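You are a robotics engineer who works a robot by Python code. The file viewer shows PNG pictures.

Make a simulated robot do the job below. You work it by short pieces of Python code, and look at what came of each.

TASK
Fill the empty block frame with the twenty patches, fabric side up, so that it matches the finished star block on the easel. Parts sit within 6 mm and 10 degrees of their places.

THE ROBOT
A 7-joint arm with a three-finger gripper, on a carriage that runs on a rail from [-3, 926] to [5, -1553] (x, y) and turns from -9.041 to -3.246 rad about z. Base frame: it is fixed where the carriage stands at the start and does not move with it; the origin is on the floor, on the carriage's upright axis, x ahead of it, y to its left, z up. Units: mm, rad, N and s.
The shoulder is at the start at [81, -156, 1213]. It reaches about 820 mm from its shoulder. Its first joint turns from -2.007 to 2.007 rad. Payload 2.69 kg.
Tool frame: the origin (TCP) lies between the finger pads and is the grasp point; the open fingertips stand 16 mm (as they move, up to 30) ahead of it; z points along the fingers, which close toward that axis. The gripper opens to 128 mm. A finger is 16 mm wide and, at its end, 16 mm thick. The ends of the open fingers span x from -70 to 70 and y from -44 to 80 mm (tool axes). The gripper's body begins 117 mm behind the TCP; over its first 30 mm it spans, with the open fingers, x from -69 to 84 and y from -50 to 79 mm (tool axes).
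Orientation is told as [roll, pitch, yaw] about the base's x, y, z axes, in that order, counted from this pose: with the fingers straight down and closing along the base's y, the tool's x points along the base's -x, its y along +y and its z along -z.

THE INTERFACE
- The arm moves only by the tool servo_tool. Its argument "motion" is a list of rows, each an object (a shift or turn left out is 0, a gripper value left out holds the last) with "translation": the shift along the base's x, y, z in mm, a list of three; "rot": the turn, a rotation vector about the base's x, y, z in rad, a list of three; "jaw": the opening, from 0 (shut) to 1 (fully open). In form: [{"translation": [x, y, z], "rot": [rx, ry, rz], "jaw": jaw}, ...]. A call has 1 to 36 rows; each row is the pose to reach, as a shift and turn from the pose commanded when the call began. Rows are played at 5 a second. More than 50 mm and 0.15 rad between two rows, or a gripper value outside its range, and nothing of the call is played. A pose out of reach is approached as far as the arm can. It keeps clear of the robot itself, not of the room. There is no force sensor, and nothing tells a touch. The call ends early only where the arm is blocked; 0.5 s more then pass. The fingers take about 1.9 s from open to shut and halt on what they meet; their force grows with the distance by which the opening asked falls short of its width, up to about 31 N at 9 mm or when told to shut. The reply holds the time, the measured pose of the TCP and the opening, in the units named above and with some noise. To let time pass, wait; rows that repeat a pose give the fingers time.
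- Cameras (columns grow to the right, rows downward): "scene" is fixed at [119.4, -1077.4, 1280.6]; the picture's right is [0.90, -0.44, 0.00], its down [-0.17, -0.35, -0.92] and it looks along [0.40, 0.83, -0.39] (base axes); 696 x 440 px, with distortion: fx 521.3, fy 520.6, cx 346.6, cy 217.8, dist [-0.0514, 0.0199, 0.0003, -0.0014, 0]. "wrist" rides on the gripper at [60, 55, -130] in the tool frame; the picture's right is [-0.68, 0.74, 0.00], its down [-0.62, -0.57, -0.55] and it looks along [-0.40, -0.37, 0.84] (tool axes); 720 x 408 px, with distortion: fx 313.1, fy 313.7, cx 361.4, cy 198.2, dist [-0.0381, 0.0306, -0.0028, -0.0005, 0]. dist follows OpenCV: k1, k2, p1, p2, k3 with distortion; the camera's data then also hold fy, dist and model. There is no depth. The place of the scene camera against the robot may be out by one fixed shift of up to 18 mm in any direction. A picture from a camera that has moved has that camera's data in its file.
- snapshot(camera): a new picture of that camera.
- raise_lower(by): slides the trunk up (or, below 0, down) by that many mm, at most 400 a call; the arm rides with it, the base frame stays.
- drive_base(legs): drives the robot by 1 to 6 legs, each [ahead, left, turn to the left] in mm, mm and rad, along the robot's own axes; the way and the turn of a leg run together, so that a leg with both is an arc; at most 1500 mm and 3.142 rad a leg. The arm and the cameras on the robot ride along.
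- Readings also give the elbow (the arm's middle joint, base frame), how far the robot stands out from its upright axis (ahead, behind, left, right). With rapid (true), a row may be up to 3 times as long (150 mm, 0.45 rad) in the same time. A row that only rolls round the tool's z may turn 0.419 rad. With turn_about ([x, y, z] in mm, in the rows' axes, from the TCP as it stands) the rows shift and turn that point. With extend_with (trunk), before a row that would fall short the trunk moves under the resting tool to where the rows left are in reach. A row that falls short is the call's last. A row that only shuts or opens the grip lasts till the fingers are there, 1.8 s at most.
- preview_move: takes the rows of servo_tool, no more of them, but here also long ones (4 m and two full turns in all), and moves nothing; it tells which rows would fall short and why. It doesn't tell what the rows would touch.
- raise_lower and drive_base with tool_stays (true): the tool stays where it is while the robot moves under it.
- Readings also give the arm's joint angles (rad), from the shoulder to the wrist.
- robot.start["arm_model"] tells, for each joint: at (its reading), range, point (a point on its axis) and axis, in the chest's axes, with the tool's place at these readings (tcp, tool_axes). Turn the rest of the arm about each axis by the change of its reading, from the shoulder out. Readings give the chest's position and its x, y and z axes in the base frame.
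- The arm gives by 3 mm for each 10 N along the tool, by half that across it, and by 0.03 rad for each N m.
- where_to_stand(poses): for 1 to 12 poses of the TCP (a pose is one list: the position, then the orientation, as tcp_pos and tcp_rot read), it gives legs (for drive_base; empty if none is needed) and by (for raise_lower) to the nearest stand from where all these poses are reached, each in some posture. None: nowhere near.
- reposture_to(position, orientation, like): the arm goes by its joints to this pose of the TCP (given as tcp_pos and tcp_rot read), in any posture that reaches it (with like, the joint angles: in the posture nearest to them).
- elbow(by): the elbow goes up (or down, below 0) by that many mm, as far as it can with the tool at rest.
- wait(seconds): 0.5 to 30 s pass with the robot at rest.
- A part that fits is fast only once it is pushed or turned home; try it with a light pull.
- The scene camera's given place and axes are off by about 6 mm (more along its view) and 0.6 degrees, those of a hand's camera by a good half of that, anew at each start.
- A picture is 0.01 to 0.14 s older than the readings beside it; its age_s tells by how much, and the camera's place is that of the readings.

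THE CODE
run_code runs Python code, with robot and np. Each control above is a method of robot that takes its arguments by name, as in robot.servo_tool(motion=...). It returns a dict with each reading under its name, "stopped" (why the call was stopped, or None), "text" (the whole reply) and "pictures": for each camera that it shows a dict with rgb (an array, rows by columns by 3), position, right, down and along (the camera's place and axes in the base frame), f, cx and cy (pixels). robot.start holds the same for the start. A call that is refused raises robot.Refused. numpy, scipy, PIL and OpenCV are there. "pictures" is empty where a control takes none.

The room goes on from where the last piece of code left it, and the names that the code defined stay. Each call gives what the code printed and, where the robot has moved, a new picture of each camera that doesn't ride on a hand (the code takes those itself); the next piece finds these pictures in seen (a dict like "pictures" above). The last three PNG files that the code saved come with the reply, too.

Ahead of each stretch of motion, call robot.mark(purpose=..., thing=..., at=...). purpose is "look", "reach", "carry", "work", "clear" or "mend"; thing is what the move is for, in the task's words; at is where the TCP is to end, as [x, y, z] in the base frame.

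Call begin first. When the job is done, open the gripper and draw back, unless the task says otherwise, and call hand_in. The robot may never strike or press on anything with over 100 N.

Request:
begin()

```text
The code runs in /workdir/runs/start0.
t: 0.0
tcp_pos: [190.8, -382.0, 1183.9]
tcp_rot: [0.0, 0.0, -0.001]
opening: 128.0
joint angles: [1.435, -0.316, -0.04, 2.007, -0.394, 1.389, -1.515]
elbow: [90.9, -177.5, 1521.8]
trunk travel left (down, up): [-850.0, 140.0]
robot x, y, heading: [-0.4, 4.1, -0.002]
stands out: [271.0, 219.0, 1137.0, 1764.0]
chest position: [0.6, 0.1, 1233.0]
chest axes: [[1.0, 0.0, 0.0], [0.0, 1.0, 0.0], [0.0, 0.0, 1.0]]
at 0 s; pictures: scene
```

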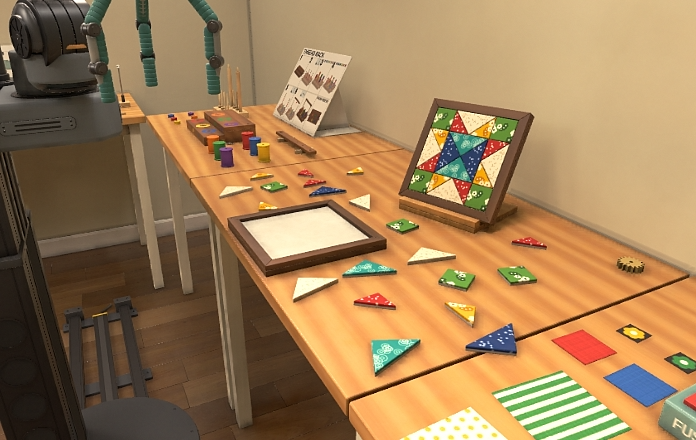

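```python
import json, cv2
from PIL import Image
def show(d,ind=0):
    for k,v in d.items():
        if isinstance(v,dict):
            print(' '*ind,k); show(v,ind+2)
        elif isinstance(v,np.ndarray) and v.size>30: print(' '*ind,k,v.shape)
        else: print(' '*ind,k,v)
show(robot.start)
s=robot.snapshot(camera='scene'); w=robot.snapshot(camera='wrist')
show(w)
Image.fromarray(s['pictures']['scene']['rgb']).resize((1740,1100),Image.LANCZOS).save('s.png')
Image.fromarray(w['pictures']['wrist']['rgb']).resize((1440,816),Image.LANCZOS).save('w.png')
print([m for m in dir(robot) if not m.startswith('_')])
```

```text
stopped None
 text t: 0.0
tcp_pos: [190.8, -382.0, 1183.9]
tcp_rot: [0.0, 0.0, -0.001]
opening: 128.0
joint angles: [1.435, -0.316, -0.04, 2.007, -0.394, 1.389, -1.515]
elbow: [90.9, -177.5, 1521.8]
trunk travel left (down, up): [-850.0, 140.0]
robot x, y, heading: [-0.4, 4.1, -0.002]
stands out: [271.0, 219.0, 1137.0, 1764.0]
chest position: [0.6, 0.1, 1233.0]
chest axes: [[1.0, 0.0, 0.0], [0.0, 1.0, 0.0], [0.0, 0.0, 1.0]]
 t 0.0
 tcp_pos [190.8, -382.0, 1183.9]
 tcp_rot [0.0, 0.0, -0.001]
 opening 128.0
 joint angles [1.435, -0.316, -0.04, 2.007, -0.394, 1.389, -1.515]
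 elbow [90.9, -177.5, 1521.8]
 trunk travel left (down, up) [-850.0, 140.0]
 robot x, y, heading [-0.4, 4.1, -0.002]
 stands out [271.0, 219.0, 1137.0, 1764.0]
 chest position [0.6, 0.1, 1233.0]
 chest axes [[1.0, 0.0, 0.0], [0.0, 1.0, 0.0], [0.0, 0.0, 1.0]]
 pictures
   scene
     position [  119.4 -1077.4  1280.6]
     right [ 0.9001 -0.4356  0.    ]
     down [-0.1696 -0.3506 -0.9211]
     along [ 0.4012  0.8291 -0.3894]
     f 521.3
     cx 346.6
     cy 217.8
     fy 520.6
     dist [-0.0514  0.0199  0.0003 -0.0014  0.    ]
     model radial
     age_s 0.077
     rgb (440, 696, 3)
   wrist
     position [ 131.2 -326.4 1313.5]
     right [6.761e-01 7.369e-01 7.000e-04]
     down [ 0.616  -0.5657  0.5482]
     along [ 0.4044 -0.3701 -0.8363]
     f 313.1
     cx 361.4
     cy 198.2
     fy 313.7
     dist [-0.0381  0.0306 -0.0028 -0.0005  0.    ]
     model radial
     age_s 0.095
     rgb (408, 720, 3)
 arm_model
   at [1.43518, -0.31521, -0.04067, 2.00783, -0.39444, 1.38858, -1.51477]
   range [[-1.95477, 1.95477], [-2.35619, 2.35619], [-0.31416, 2.70526], [0.03491, 2.56563], [-2.86234, 2.86234], [-2.86234, 2.86234], [-3.00197, 3.00197]]
   point [[60.0, 0.0, -100.0], [81.2, -155.6, -20.0], [81.2, -155.6, 0.0], [91.4, -176.6, 288.4], [127.3, -250.7, 292.0], [191.0, -382.4, 230.8], [191.0, -382.4, 160.8]]
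   axis [[0.0, 0.0, -1.0], [0.0, 0.0, -1.0], [0.9001, 0.4356, 0.0], [0.9001, 0.4356, 0.0], [0.4018, -0.8304, -0.3861], [0.8646, 0.0486, -0.5001], [0.0001, 0.0001, -1.0]]
   slides [False, False, False, False, False, False, False]
   tcp [191.0, -382.3, -49.2]
   tool_axes [[-1.0, 0.0, 0.0], [0.0, 1.0, 0.0001], [0.0001, 0.0001, -1.0]]
 stopped None
 text taken
 taken 
 pictures
   wrist
     position [ 131.2 -326.4 1313.5]
     right [6.761e-01 7.369e-01 7.000e-04]
     down [ 0.616  -0.5657  0.5482]
     along [ 0.4044 -0.3701 -0.8363]
     f 313.1
     cx 361.4
     cy 198.2
     fy 313.7
     dist [-0.0381  0.0306 -0.0028 -0.0005  0.    ]
     model radial
     age_s 0.095
     rgb (408, 720, 3)
['Refused', 'start']
at 0 s; pictures: s.png, w.png
```

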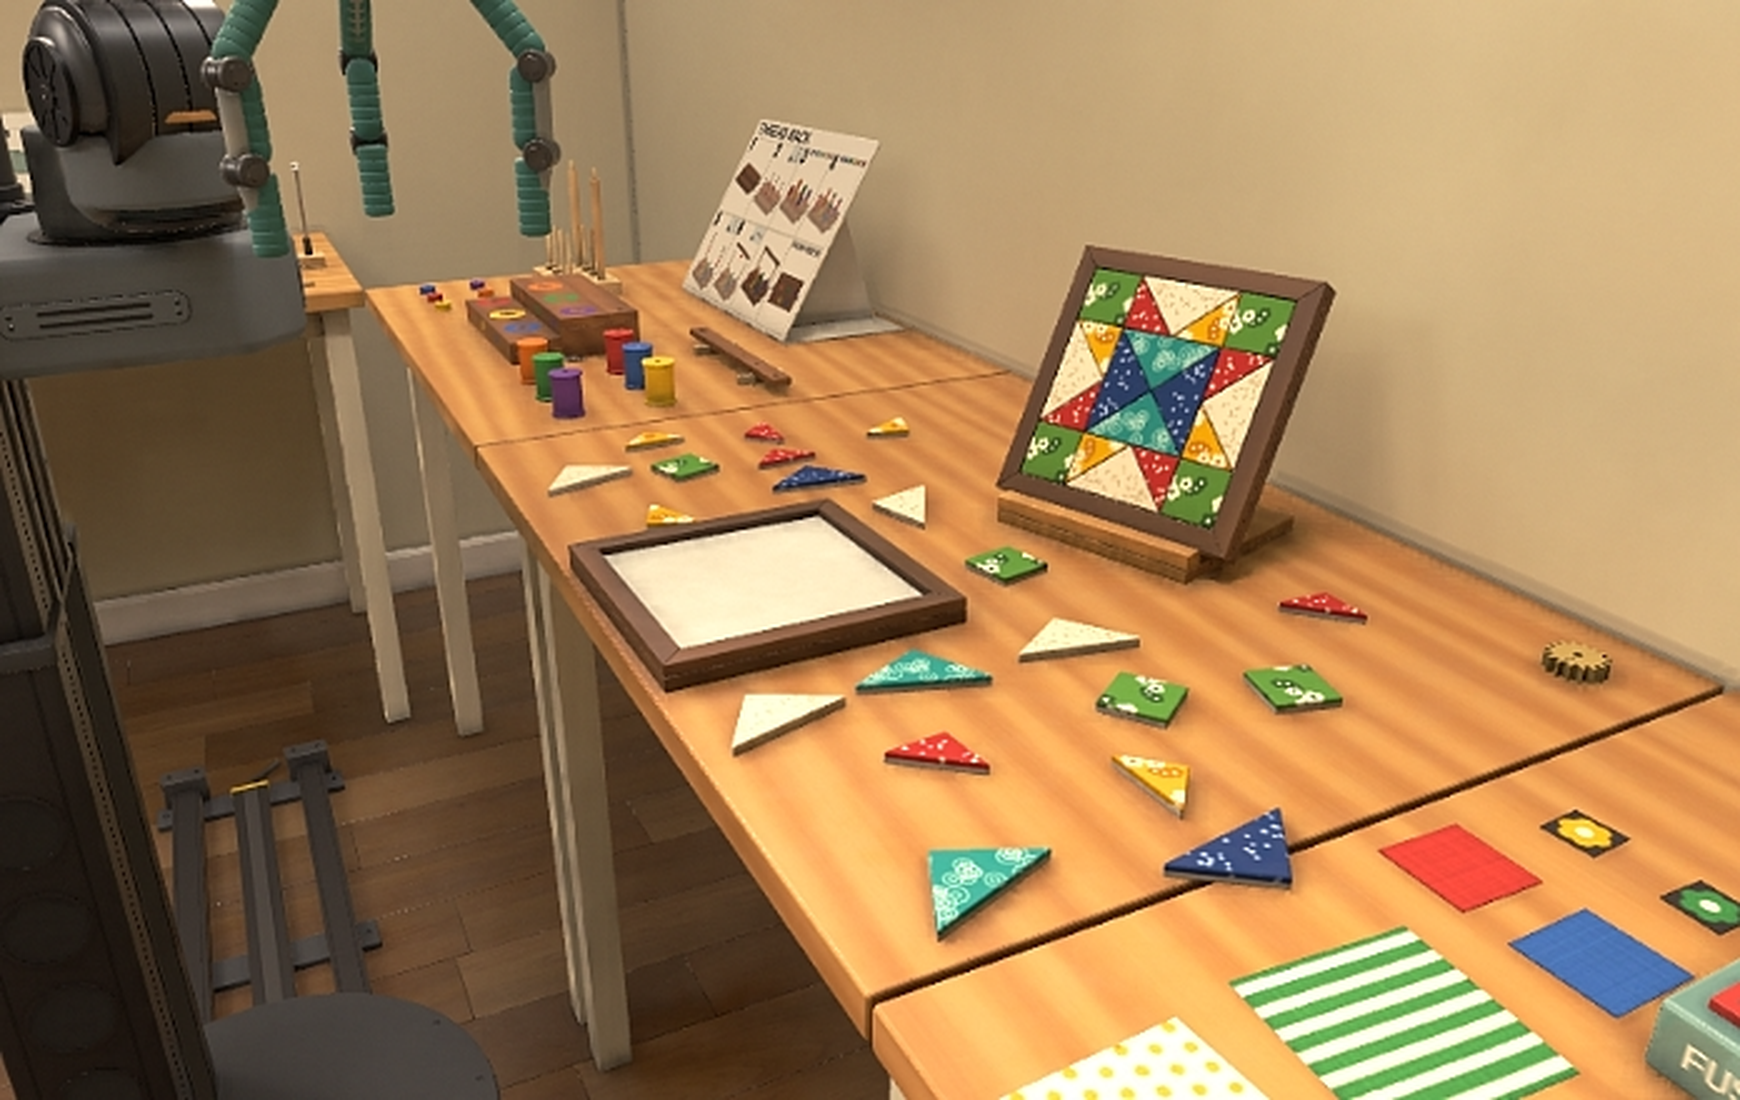

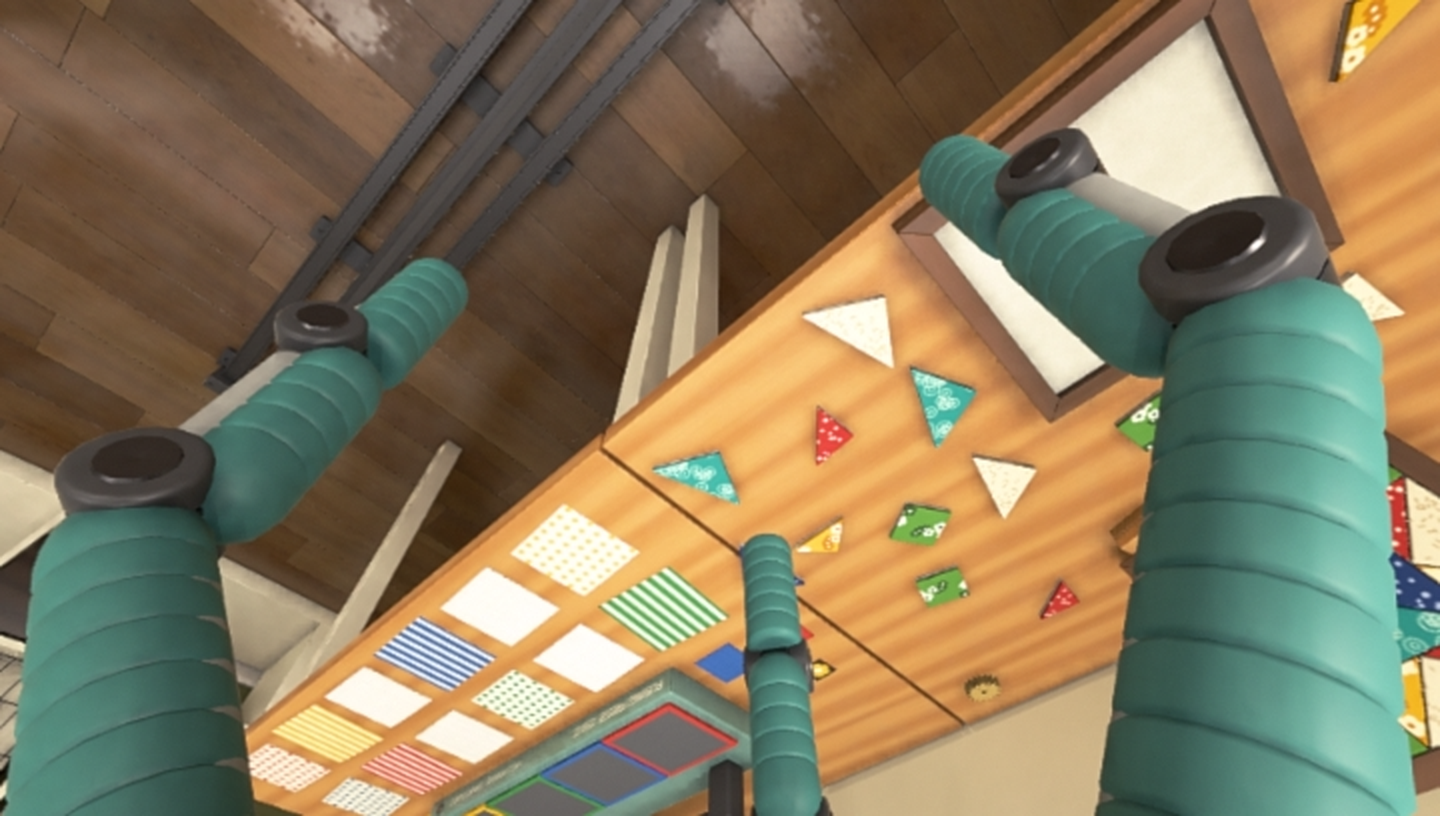

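```python
from scipy.spatial.transform import Rotation as Rot
from scipy.optimize import least_squares
def snap(cam,n=1):
    ps=[robot.snapshot(camera=cam)['pictures'][cam] for _ in range(n)]
    p=dict(ps[-1]); p['rgb']=np.mean([q['rgb'].astype(np.float32) for q in ps],0).round().astype(np.uint8)
    for k in ['position','right','down','along']: p[k]=np.mean([np.array(q[k],float) for q in ps],0)
    return p
def Kd(p): return np.array([[p['f'],0,p['cx']],[0,p['fy'],p['cy']],[0,0,1.]]),np.array(p['dist'],float)
def Rc(p):
    R=np.array([p['right'],p['down'],p['along']],float).T
    U,_,V=np.linalg.svd(R); return U@V
def rays(p,uv):
    K,d=Kd(p); uv=np.array(uv,float).reshape(-1,1,2)
    n=cv2.undistortPointsIter(uv,K,d,None,None,(3,50,1e-9)).reshape(-1,2)
    return np.c_[n,np.ones(len(n))]@Rc(p).T
def onz(p,uv,z):
    r=rays(p,uv); o=np.array(p['position'],float)
    return o+r*((z-o[2])/r[:,2])[:,None]
def proj(p,P):
    K,d=Kd(p); P=np.array(P,float).reshape(-1,3)
    c=(P-np.array(p['position'],float))@Rc(p)
    x=c[:,0]/c[:,2]; y=c[:,1]/c[:,2]; r2=x*x+y*y
    k=1+d[0]*r2+d[1]*r2*r2+d[4]*r2**3
    xd=x*k+2*d[2]*x*y+d[3]*(r2+2*x*x); yd=y*k+d[2]*(r2+2*y*y)+2*d[3]*x*y
    return np.c_[K[0,0]*xd+K[0,2],K[1,1]*yd+K[1,2]]
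def tri(obs):
    A=np.zeros((3,3));b=np.zeros(3)
    for p,uv in obs:
        r=rays(p,uv)[0]; r/=np.linalg.norm(r); M=np.eye(3)-np.outer(r,r); A+=M; b+=M@np.array(p['position'],float)
    X=np.linalg.solve(A,b)
    return X,[np.round(proj(p,X)[0]-uv,1) for p,uv in obs]
S0=snap('scene',8); W0=snap('wrist',8)
prs=[((845,697),(893,366)),((733,748),(803,315)),((746,694),(886,297)),((1051,848),(739,503)),((938,934),(653,470)),((929,849),(720,452)),((1139,639),(1005,517)),((1019,654),(973,455)),((1056,618),(1036,467)),((991,677),(936,446)),((856,685),(910,367)),((668,663),(891,229))]
for a,b in prs:
    a=(np.array(a)+.5)/2.5-.5;b=(np.array(b)+.5)/2-.5
    print(tri([(S0,a),(W0,b)]))
def crop(p,x0,y0,x1,y1,sc,name):
    Image.fromarray(p['rgb'][y0:y1,x0:x1]).resize((int((x1-x0)*sc),int((y1-y0)*sc)),Image.BICUBIC).save(name)
crop(S0,385,85,545,240,7,'a.png')
crop(S0,210,155,440,310,7,'b.png')
crop(S0,330,225,560,385,7,'c.png')
```

```text
(array([ 428.44124084, -401.73903277,  857.52754283]), [array([-1. ,  0.8]), array([0.7, 1.1])])
(array([ 340.22266538, -428.49337894,  857.32079517]), [array([-1.5,  1. ]), array([1. , 1.4])])
(array([ 371.63669182, -370.00004184,  857.73593097]), [array([-1.1,  0.8]), array([0.8, 1.1])])
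(array([ 456.49799879, -601.28383798,  859.01308303]), [array([-1.7,  1.6]), array([0.8, 1.4])])
(array([ 370.33691884, -633.71208675,  857.54449434]), [array([-1.7,  1.3]), array([0.7, 1.1])])
(array([ 397.7697742 , -572.23136147,  858.24779182]), [array([-1.9,  1.5]), array([1. , 1.5])])
(array([ 652.91036328, -417.49630689,  857.2728026 ]), [array([-0.5,  0.7]), array([0.4, 0.7])])
(array([ 561.59711394, -400.89083957,  857.33185162]), [array([-1.1,  1.2]), array([0.9, 1.4])])
(array([ 616.64497434, -363.86105576,  856.84827557]), [array([-1.1,  1.3]), array([0.9, 1.4])])
(array([ 527.58167528, -420.7062377 ,  857.60885593]), [array([-1.,  1.]), array([0.7, 1.1])])
(array([ 440.23364215, -391.71277112,  857.7655286 ]), [array([-1.5,  1.3]), array([1.1, 1.6])])
(array([ 326.65008227, -335.86278043,  872.52265645]), [array([-3.2,  1.9]), array([2.4, 3.5])])
at 0 s; pictures: a.png, b.png, c.png
```

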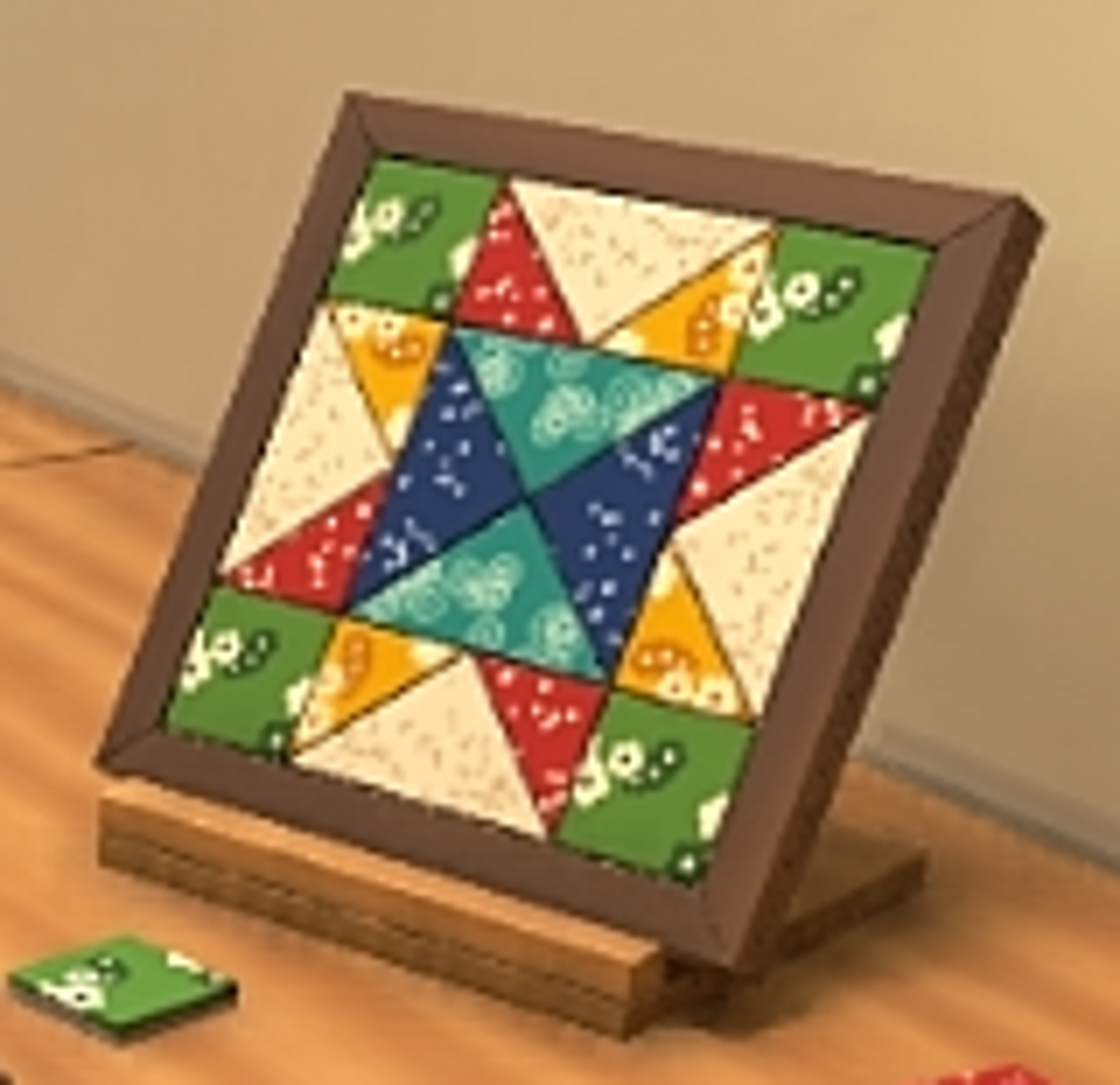

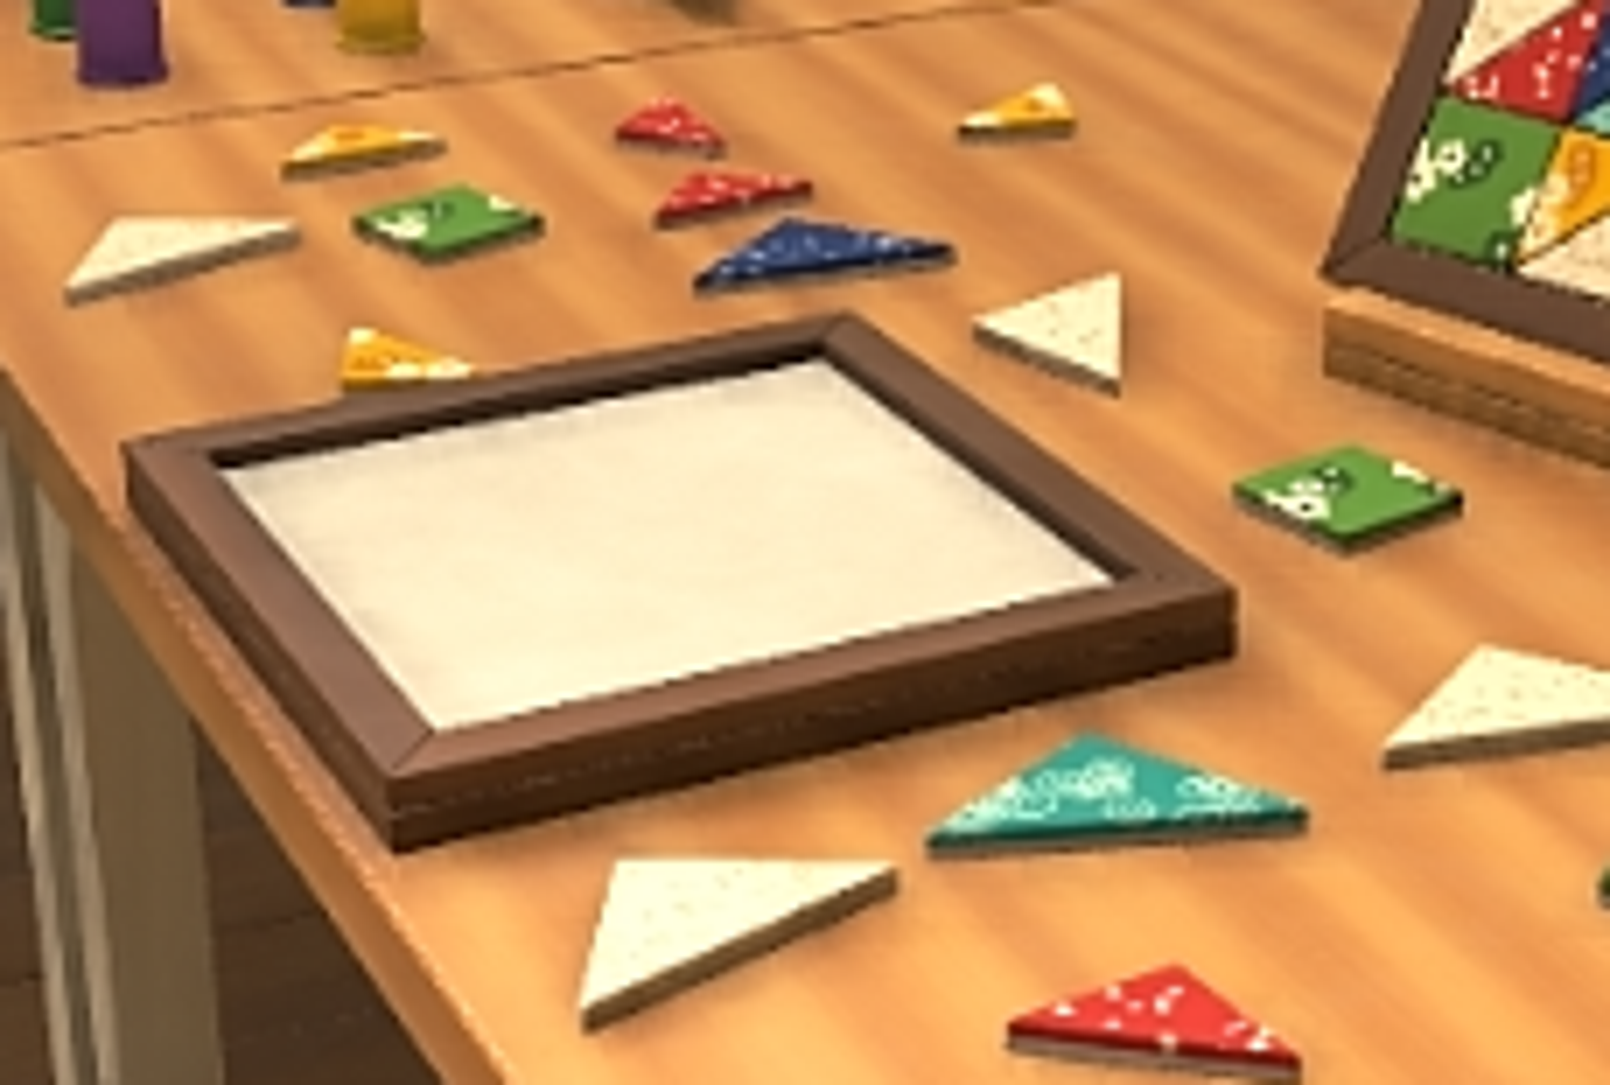

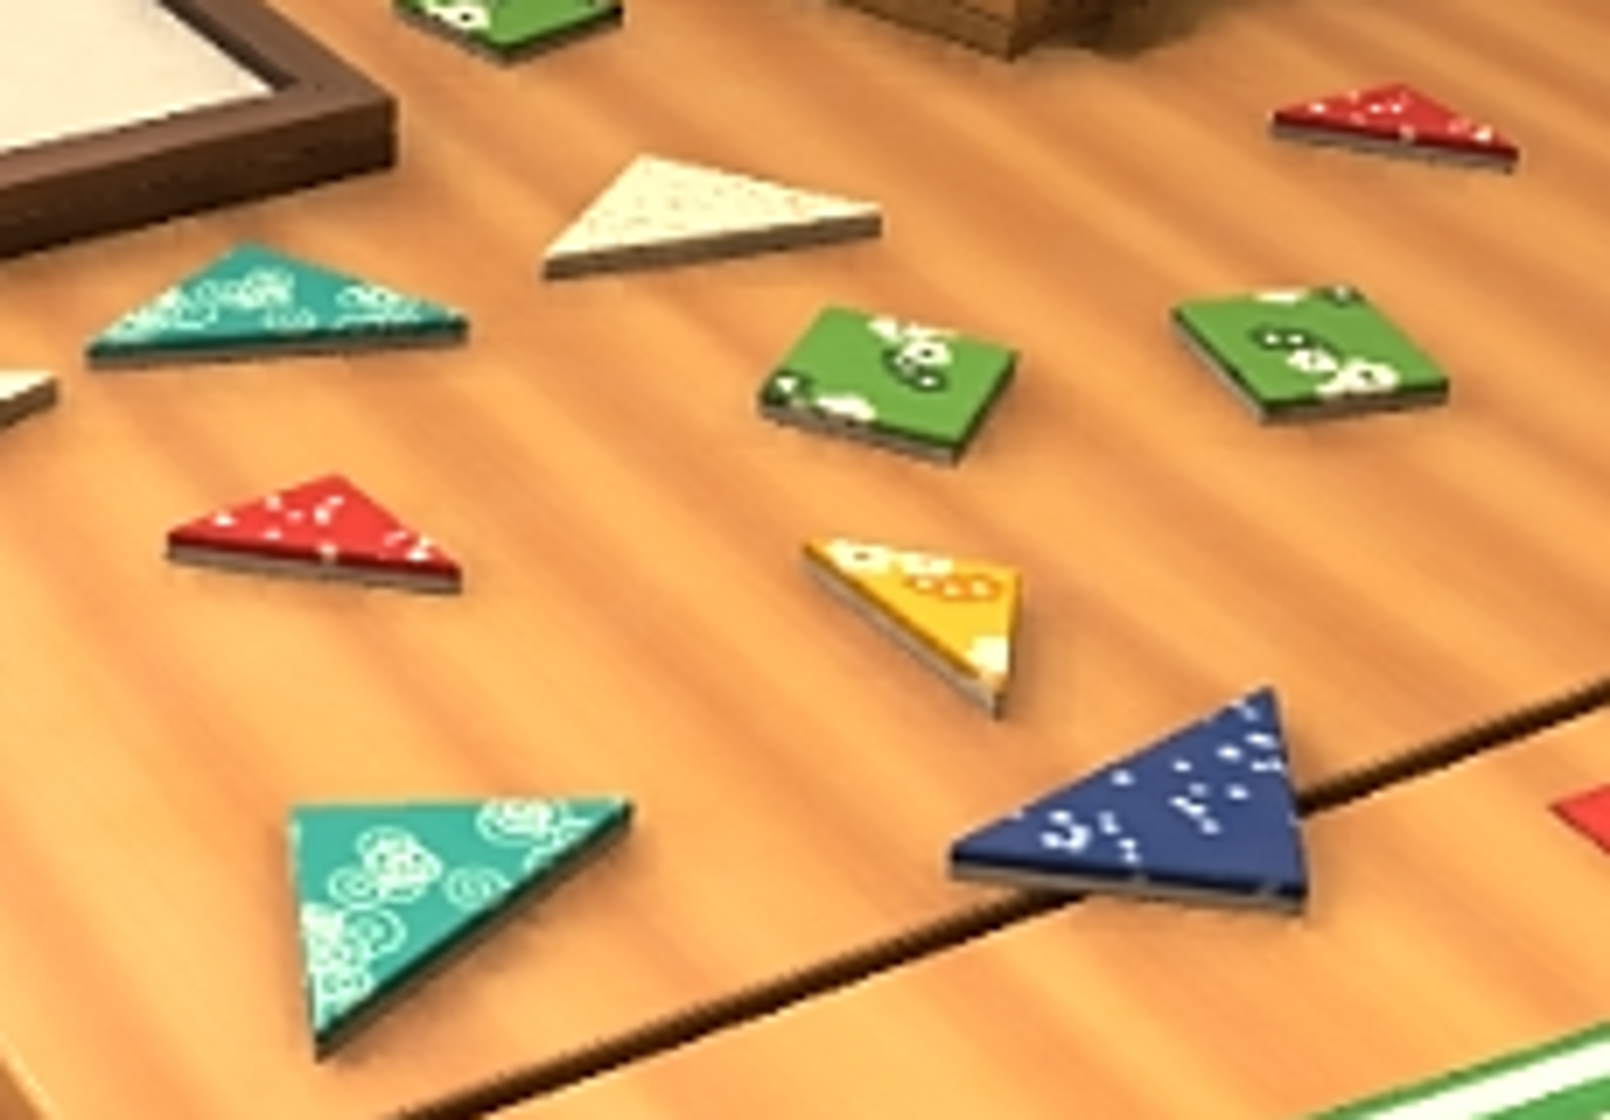

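```python
def c2p(pts,x0,y0,sc): return (np.array(pts,float)+.5)/sc-.5+[x0,y0]
np.set_printoptions(precision=2,suppress=True,linewidth=170)
zt=857.5
outer=c2p([(122,446),(851,311),(1237,587),(389,778)],210,155,7)
inner=c2p([(204,452),(822,329),(1148,573),(435,733)],210,155,7)
floor_=c2p([(222,468),(820,360),(1114,580)],210,155,7)
for z in (868,870,872):
    o=onz(S0,outer,z); i=onz(S0,inner,z)
    print(z,o[:,:2].tolist(),np.linalg.norm(o-np.roll(o,1,0),axis=1),'\n',i[:,:2],np.linalg.norm(i-np.roll(i,1,0),axis=1))
print(onz(S0,c2p([(392,853),(1237,657)],210,155,7),851.5))
raw={'y1':([(283,163),(330,122),(444,139)],'b'),'r1':([(616,130),(672,96),(724,143)],'b'),'y2':([(958,124),(1053,82),(1076,119)],'b'),
'r2':([(655,211),(697,170),(812,180)],'b'),'g1':([(354,217),(463,184),(543,215),(430,249)],'b'),'c1':([(66,289),(120,215),(299,222)],'b'),
'b1':([(694,279),(789,216),(956,249)],'b'),'c2':([(973,322),(1119,271),(1120,381)],'b'),'g2':([(1233,484),(1353,443),(1464,492),(1343,535)],'b'),
'c3':([(581,1012),(617,857),(898,864)],'b'),'t1':([(86,346),(245,240),(469,320)],'c'),'c4':([(543,260),(643,154),(881,210)],'c'),
'r3':([(1271,115),(1406,81),(1520,151)],'c'),'g3':([(760,394),(829,303),(1019,350),(956,441)],'c'),'g4':([(1172,303),(1347,282),(1449,381),(1268,402)],'c'),
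'r4':([(167,536),(335,471),(463,570)],'c'),'y3':([(803,541),(1022,562),(999,692)],'c'),'t2':([(287,805),(633,799),(316,1034)],'c'),'b2':([(949,852),(1272,682),(1307,884)],'c')}
P0={}
for k,(pts,cr) in raw.items():
    uv=c2p(pts,*((210,155,7) if cr=='b' else (330,225,7)))
    P=onz(S0,uv,zt); P0[k]=P
    print(k,P.mean(0)[:2],np.linalg.norm(P-np.roll(P,1,0),axis=1))
print('y4',onz(S0,c2p([(352,326),(342,378),(470,372)],210,155,7),zt))
print('easel base',onz(S0,c2p([(100,862),(630,1040),(930,880)],385,85,7),851.5))
for i in range(3):
    r=robot.snapshot(camera='wrist')['pictures']['wrist']; print(r['position'],np.array(r['along'])*1000,r['age_s'])
```

```text
868 [[324.6969989037551, -95.39791755199519], [560.3692684263779, -87.30486493653223], [567.9636940474811, -319.88310274479386], [332.364970376441, -324.9847092179482]] [229.71 235.81 232.7  235.65] 
 [[ 345.02 -110.18]
 [ 545.67  -97.82]
 [ 550.9  -301.81]
 [ 349.63 -307.49]] [197.36 201.03 204.06 201.34]
870 [[323.7018607607413, -100.15798581398246], [558.2317537951302, -92.10416273131398], [565.7893668829271, -323.5550217814164], [331.3326632005979, -328.6318991878079]] [228.6  234.67 231.57 234.51] 
 [[ 343.93 -114.87]
 [ 543.6  -102.56]
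 [ 548.8  -305.57]
 [ 348.52 -311.22]] [196.4  200.05 203.07 200.37]
872 [[322.70672261772745, -104.91805407596985], [556.0942391638825, -96.90346052609573], [563.6150397183732, -327.22694081803877], [330.3003560247547, -332.2790891576675]] [227.49 233.53 230.45 233.37] 
 [[ 342.83 -119.56]
 [ 541.53 -107.31]
 [ 546.71 -309.33]
 [ 347.4  -314.95]] [195.45 199.08 202.09 199.39]
[[ 329.93 -331.62  851.5 ]
 [ 564.14 -327.55  851.5 ]]
y1 [478.14 180.11] [61.75 49.41 50.16]
r1 [592.36 149.12] [44.15 45.81 62.33]
y2 [721.99 106.49] [44.94 64.67 47.5 ]
r2 [581.35  71.82] [63.45 46.43 43.52]
g1 [483.21  84.66] [45.24 48.94 46.53 49.34]
c1 [386.83 102.48] [93.91 74.06 64.58]
b1 [585.16  -1.03] [92.08 69.59 67.47]
c2 [ 630.85 -103.1 ] [68.33 68.48 98.84]
g2 [ 642.04 -255.97] [45.83 48.71 46.22 48.43]
c3 [ 382.85 -397.64] [94.16 68.48 66.1 ]
t1 [ 492.9  -388.17] [92.94 67.29 67.21]
c4 [ 613.94 -390.95] [93.61 68.27 65.52]
r3 [ 818.29 -429.67] [64.49 49.23 47.13]
g3 [ 608.51 -482.78] [46.49 50.25 47.44 48.45]
g4 [ 707.5  -515.27] [49.14 47.64 50.11 46.67]
r4 [ 455.53 -483.62] [64.34 46.45 47.8 ]
y3 [ 559.13 -565.88] [64.52 46.47 50.87]
t2 [ 412.29 -599.16] [66.88 66.81 94.03]
b2 [ 555.65 -644.95] [65.98 95.41 67.14]
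y4 [[421.22  -4.3  857.5 ]
 [405.03 -46.47 857.5 ]
 [442.54 -59.07 857.5 ]]
easel base [[ 690.85 -162.55  851.5 ]
 [ 755.96 -344.79  851.5 ]
 [ 919.   -289.43  851.5 ]]
[ 131.2 -326.4 1313.5] [ 404.4 -370.1 -836.3] 0.095
[ 131.2 -326.4 1313.5] [ 404.4 -370.1 -836.3] 0.095
[ 131.2 -326.4 1313.5] [ 404.4 -370.1 -836.3] 0.095
at 0 s; pictures: none, as the robot has not moved
```

```python
crop(S0,70,0,240,115,8,'a.png')
crop(W0,160,50,560,340,4,'b.png')
tp=np.array(robot.start['tcp_pos'])
for tgt in [(450,-210,1000),(820,-430,880),(556,-645,880),(722,106,880),(478,180,880),(350,-110,880),(350,-310,880)]:
    r=robot.preview_move(motion=[{'translation':list(np.array(tgt)-tp)}]); print(tgt,r['text'])
```

```text
(450, -210, 1000) every row is in reach
(820, -430, 880) would fall short: row 1 (row 1: the arm is stretched; short by 243.0 mm and 0.0 rad; no clear posture reaches the last pose from here; with extend_with the robot looks for a place from which the rows are in reach)
(556, -645, 880) would fall short: row 1 (row 1: the arm is stretched; short by 167.0 mm and 0.0 rad; no clear posture reaches the last pose from here; with extend_with the robot looks for a place from which the rows are in reach)
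(722, 106, 880) every row is in reach
(478, 180, 880) every row is in reach
(350, -110, 880) every row is in reach
(350, -310, 880) every row is in reach
at 0 s; pictures: scene, a.png, b.png
```

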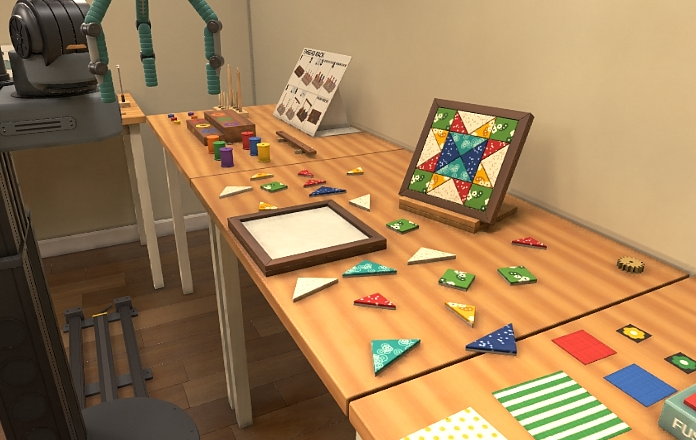

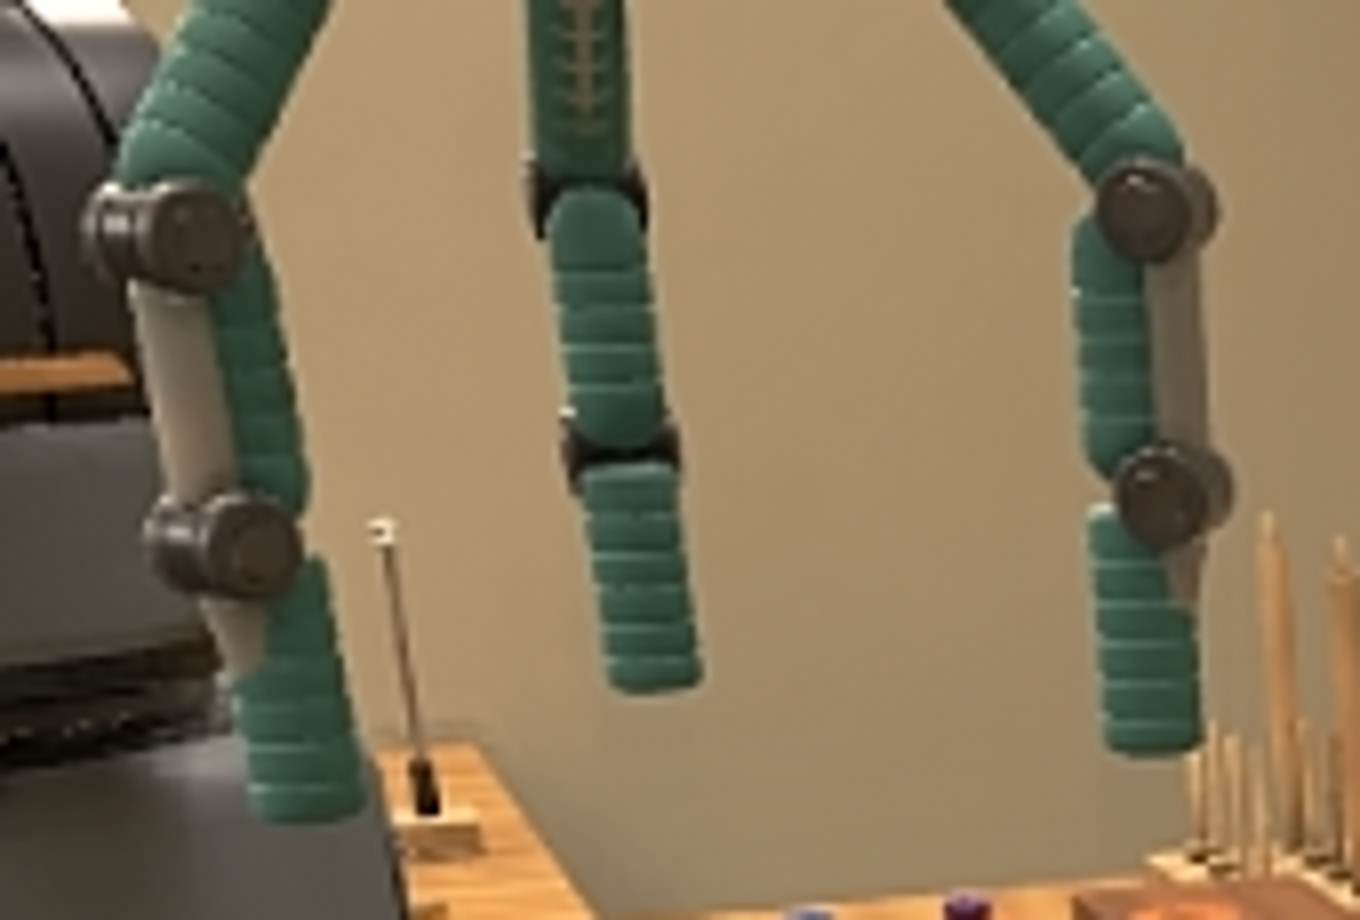

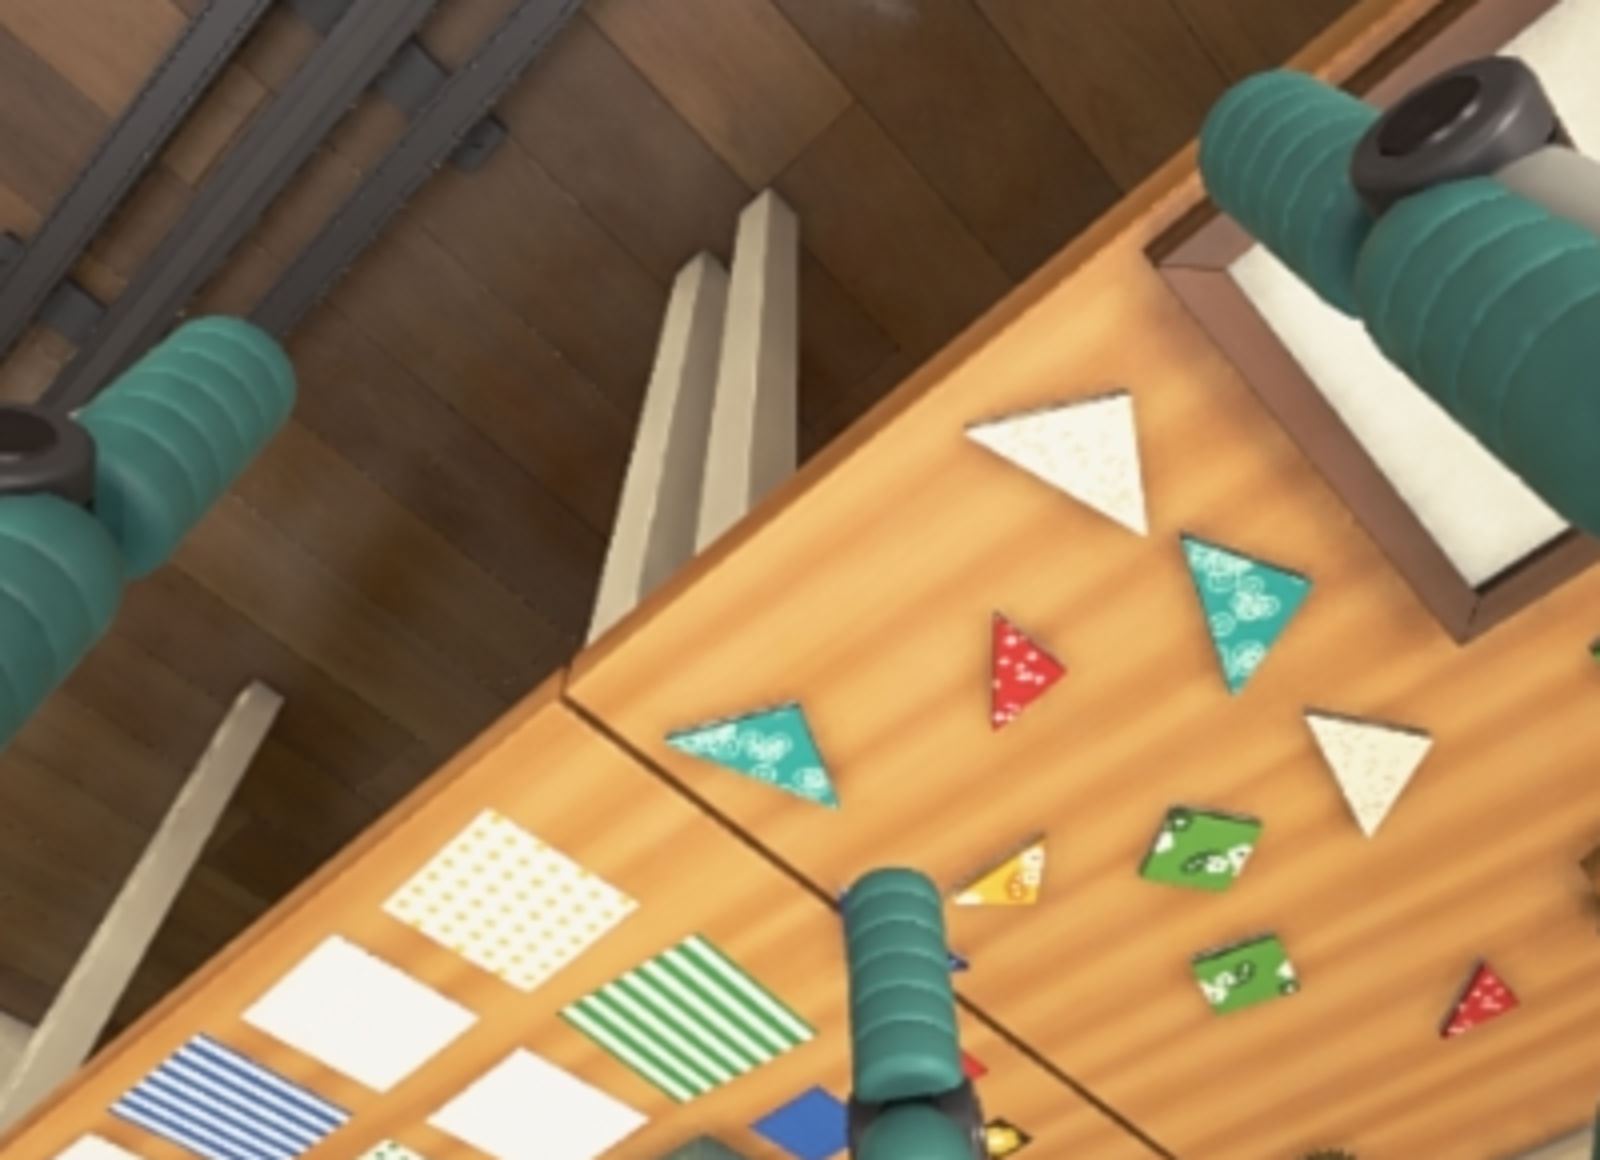

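```python
am=robot.start['arm_model']
AT=np.array(am['at']);RNG=np.array(am['range']);PT=np.array(am['point']);AX=np.array(am['axis']);AX/=np.linalg.norm(AX,axis=1)[:,None]
TCP0=np.array(am['tcp']);TA=np.array(am['tool_axes']).T
def fk(q,full=False):
    R=np.eye(3);t=np.zeros(3);pts=[];axs=[]
    for i in range(7):
        pts.append(R@PT[i]+t);axs.append(R@AX[i])
        Ri=Rot.from_rotvec(AX[i]*(q[i]-AT[i])).as_matrix()
        t=t+R@(PT[i]-Ri@PT[i]);R=R@Ri
    if full: return R@TCP0+t,R@TA,np.array(pts),np.array(axs)
    return R@TCP0+t,R@TA
print(np.linalg.norm(np.diff(PT,axis=0),axis=1))
def wts(pl):
    r=robot.where_to_stand(poses=[list(map(float,p))+[0,0,0] if len(p)==3 else list(map(float,p)) for p in pl]); return r['text']
for k in P0: 
    c=P0[k].mean(0); print(k,c[:2],wts([(c[0],c[1],882)]))
print(wts([(350,-110,900),(350,-310,900),(550,-110,900),(550,-310,900),(707,-515,882),(556,-645,882)]))
print(wts([(350,-110,900),(350,-310,900),(550,-110,900),(550,-310,900),(707,-515,882),(556,-645,882),(722,106,882),(478,180,882)]))
```

```text
[176.24  20.   289.34  82.42 158.58  70.  ]
y1 [478.14 180.11] legs: [[-0.3, 78.3, 0.0], [0.0, 0.0, 0.262]]
by: 0.0
r1 [592.36 149.12] legs: [[-0.3, 78.3, 0.0], [0.0, 0.0, 1.047]]
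by: 0.0
y2 [721.99 106.49] legs: None
by: None
r2 [581.35  71.82] legs: [[-0.5, 150.0, 0.0], [0.0, 0.0, 0.524]]
by: 0.0
g1 [483.21  84.66] legs: [[-0.3, 78.3, 0.0]]
by: 0.0
c1 [386.83 102.48] legs: []
by: 0.0
b1 [585.16  -1.03] legs: [[-0.3, 78.3, 0.0], [0.0, 0.0, 0.524]]
by: 0.0
c2 [ 630.85 -103.1 ] legs: [[0.2, -71.7, 0.0], [0.0, 0.0, 1.047]]
by: 0.0
g2 [ 642.04 -255.97] legs: [[0.8, -221.7, 0.0], [0.0, 0.0, 1.047]]
by: 0.0
c3 [ 382.85 -397.64] legs: []
by: 0.0
t1 [ 492.9  -388.17] legs: [[0.5, -146.7, 0.0]]
by: 0.0
c4 [ 613.94 -390.95] legs: [[1.3, -371.7, 0.0], [0.0, 0.0, 1.047]]
by: 0.0
r3 [ 818.29 -429.67] legs: None
by: None
g3 [ 608.51 -482.78] legs: [[1.5, -446.7, 0.0], [0.0, 0.0, 1.047]]
by: 0.0
g4 [ 707.5  -515.27] legs: None
by: None
r4 [ 455.53 -483.62] legs: [[0.5, -146.7, 0.0]]
by: 0.0
y3 [ 559.13 -565.88] legs: [[1.3, -371.7, 0.0], [0.0, 0.0, 0.524]]
by: 0.0
t2 [ 412.29 -599.16] legs: [[0.8, -221.7, 0.0]]
by: 0.0
b2 [ 555.65 -644.95] legs: [[1.5, -451.3, 0.0], [0.0, 0.0, 0.262]]
by: 0.0
legs: None
by: None
legs: None
by: None
at 0 s; pictures: scene
```

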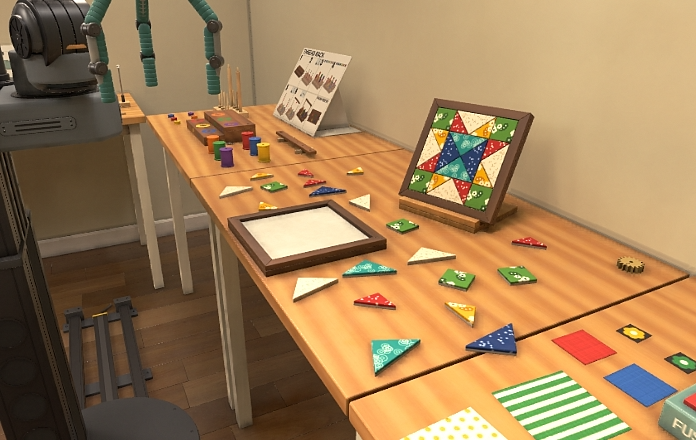

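```python
RD=np.diag([-1.,1,-1])
def Rz(a): return Rot.from_rotvec([0,0,a]).as_matrix()
def R2(a): return np.array([[np.cos(a),-np.sin(a)],[np.sin(a),np.cos(a)]])
def wrap(a): return (a+np.pi)%(2*np.pi)-np.pi
D=np.pi/180
# nominal mount of the wrist camera in my hand frame
MR=RD.T@Rc(W0); Mt=RD.T@(np.array(W0['position'])-np.array([191.0,-382.0,1183.8]))
print(MR,Mt)
def hand(p):
    R=Rc(p)@MR.T; return np.array(p['position'],float)-R@Mt,R
def yaw_of(R):
    M=R@RD.T; return np.arctan2(M[1,0]-M[0,1],M[0,0]+M[1,1])
def tilt_of(R): return R[:2,2]
def now(): return hand(robot.snapshot(camera='wrist')['pictures']['wrist'])
def tri_pose(P):
    P=np.array(P)[:,:2]
    L=[np.linalg.norm(P[(i+1)%3]-P[(i+2)%3]) for i in range(3)]; i=int(np.argmax(L))
    h=P[(i+1)%3]-P[(i+2)%3]; n=np.array([-h[1],h[0]]); m=(P[(i+1)%3]+P[(i+2)%3])/2
    if n@(P[i]-m)<0:n=-n
    return P.mean(0),np.arctan2(n[1],n[0])
pose={}
for k,P in P0.items():
    if k[0]!='g':
        c,ph=tri_pose(P); pose[k]=np.r_[c,ph]; print(k,c,round(ph/D))
    else: print(k,P[:,:2].tolist())
```

```text
[[-0.68 -0.62 -0.4 ]
 [ 0.74 -0.57 -0.37]
 [-0.   -0.55  0.84]] [  59.8   55.6 -129.7]
y1 [478.14 180.11] 91
r1 [592.36 149.12] 176
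y2 [721.99 106.49] -61
r2 [581.35  71.82] 96
g1 [[453.34421939181334, 97.8485986215021], [499.11968017277144, 115.17095618472786], [513.4888317316086, 70.91609673983658], [466.8941837702372, 54.68939036175516]]
c1 [386.83 102.48] 109
b1 [585.16  -1.03] 83
c2 [ 630.85 -103.1 ] 152
g2 [[613.3644626198566, -239.0087677895424], [660.8089619028325, -227.99299311868947], [670.6252872583254, -273.15990057727777], [623.3591104539568, -283.73583339302854]]
c3 [ 382.85 -397.64] 108
t1 [ 492.9  -388.17] 72
c4 [ 613.94 -390.95] 81
r3 [ 818.29 -429.67] 44
g3 [[574.4901953880454, -478.30808328884336], [615.3059419684108, -448.9889684009572], [642.0696879343695, -488.16396856359586], [602.1739527852696, -515.6536626269602]]
g4 [[690.7284194506832, -485.95407763289086], [737.1454081918089, -496.6581647190726], [723.691105693657, -544.9327301506727], [678.4374920896958, -533.5363541453314]]
r4 [ 455.53 -483.62] 52
y3 [ 559.13 -565.88] 2
t2 [ 412.29 -599.16] 111
b2 [ 555.65 -644.95] -80
at 0 s; pictures: none, as the robot has not moved
```

```python
from scipy.interpolate import PchipInterpolator
LOG=[]; IM={}
def mkrows(wps,start=None,vmax=44,wmax=0.135,jaw=None,jaw_at=0.0,ease=True,rnd=25,minrows=1):
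    """wps: list of (pos, yaw[, tiltvec]); smooth path with rounded corners, relative to the measured pose"""
    p0,R0=start if start is not None else now()
    y0=ST['yaw']+wrap(yaw_of(R0)-ST['yaw'])
    t0=Rot.from_matrix(R0@(Rz(y0)@RD).T).as_rotvec()
    K=[np.r_[p0,y0,t0]]+[np.r_[w[0],w[1],(w[2] if len(w)>2 else np.zeros(3))] for w in wps]
    K=np.array(K,float)
    pts=[K[0]]
    for i in range(1,len(K)):
        if i<len(K)-1:
            la=np.linalg.norm(K[i,:3]-K[i-1,:3]);lb=np.linalg.norm(K[i+1,:3]-K[i,:3])
            fa=min(.45,rnd/max(la,1e-6));fb=min(.45,rnd/max(lb,1e-6))
            a=K[i]+(K[i-1]-K[i])*fa;b=K[i]+(K[i+1]-K[i])*fb
            for s in np.linspace(0,1,9): pts.append((1-s)**2*a+2*s*(1-s)*K[i]+s*s*b)
        else: pts.append(K[i])
    pts=np.array(pts);dd=np.diff(pts,axis=0)
    cost=np.maximum(np.linalg.norm(dd[:,:3],axis=1)/vmax,np.hypot(dd[:,3],np.linalg.norm(dd[:,4:],axis=1))/wmax)+1e-9
    S=np.r_[0,np.cumsum(cost)];T=S[-1]
    if ease and T>1:
        n=max(int(np.ceil(T+1.0)),minrows); wv=np.ones(n); wv[0]=.6; wv[-1]=.4
    else:
        n=max(int(np.ceil(T)),minrows); wv=np.ones(n)
    ss=np.cumsum(wv)/wv.sum()*T
    rows=[]
    for j,s in enumerate(ss):
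        k=np.array([np.interp(s,S,pts[:,i]) for i in range(7)])
        R=Rot.from_rotvec(k[4:]).as_matrix()@Rz(k[3])@RD
        row={'translation':[float(x) for x in k[:3]-p0],'rot':[float(x) for x in Rot.from_matrix(R@R0.T).as_rotvec()]}
        if jaw is not None and j>=jaw_at*n: row['jaw']=float(jaw)
        rows.append(row)
    return rows,K[-1]
ST={'yaw':0.0}
def go(wps,check=True,**kw):
    rows,end=mkrows(wps,**kw)
    if check:
        pv=robot.preview_move(motion=rows)['text']
        if 'every row is in reach' not in pv: raise RuntimeError(pv)
    r=robot.servo_tool(motion=rows); ST['yaw']=end[3]; ST['r']=r
    p,R=now(); LOG.append((r['t'],p,R,r['tcp_pos'],r['tcp_rot'],r['opening'],r['joint angles'],r['chest position']))
    print('t',r['t'],'n',len(rows),'pos',p,'err',p-end[:3],'yaw %.2f err %.2f'%(yaw_of(R)/D,wrap(yaw_of(R)-end[3])/D),'tilt',tilt_of(R)/D,'open',r['opening'],'q',np.array(r['joint angles']),r['stopped'] or '')
    return r
def look(name,n=4,save=None,sc=2):
    p=snap('wrist',n); p['opening']=ST['r']['opening'] if 'r' in ST else 128; IM[name]=p
    if save: Image.fromarray(p['rgb']).resize((int(720*sc),int(408*sc)),Image.BICUBIC).save(save)
    return p
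W0['opening']=128; IM['w0']=W0
robot.mark(purpose='reach',thing='cream patch',at=[387,102,885])
r=go([((345,-135,1060),-15*D)],jaw=0.44)
print(r['text'])
look('w1',save='w.png');
```

```text
t 2.4 n 9 pos [ 346.61 -138.01 1060.12] err [ 1.61 -3.01  0.12] yaw -14.97 err 0.03 tilt [-0.04 -0.38] open 56.0 q [ 0.96 -0.93  0.03  2.55 -0.18  0.65  0.08] 
t: 2.4
tcp_pos: [345.7, -136.1, 1060.5]
tcp_rot: [-0.007, 0.0, -0.259]
opening: 56.0
joint angles: [0.962, -0.934, 0.03, 2.552, -0.18, 0.651, 0.077]
elbow: [196.1, -129.6, 1521.3]
joints allow a turn about the tool's z of: [2.967, -3.142]
trunk travel left (down, up): [-850.0, 140.0]
robot x, y, heading: [-0.4, 4.1, -0.002]
stands out: [419.0, 219.0, 1137.0, 1764.0]
chest position: [0.4, -0.3, 1233.4]
chest axes: [[1.0, 0.0, 0.0002], [0.0, 1.0, 0.0003], [-0.0002, -0.0003, 1.0]]
at 2 s; pictures: scene, w.png
```

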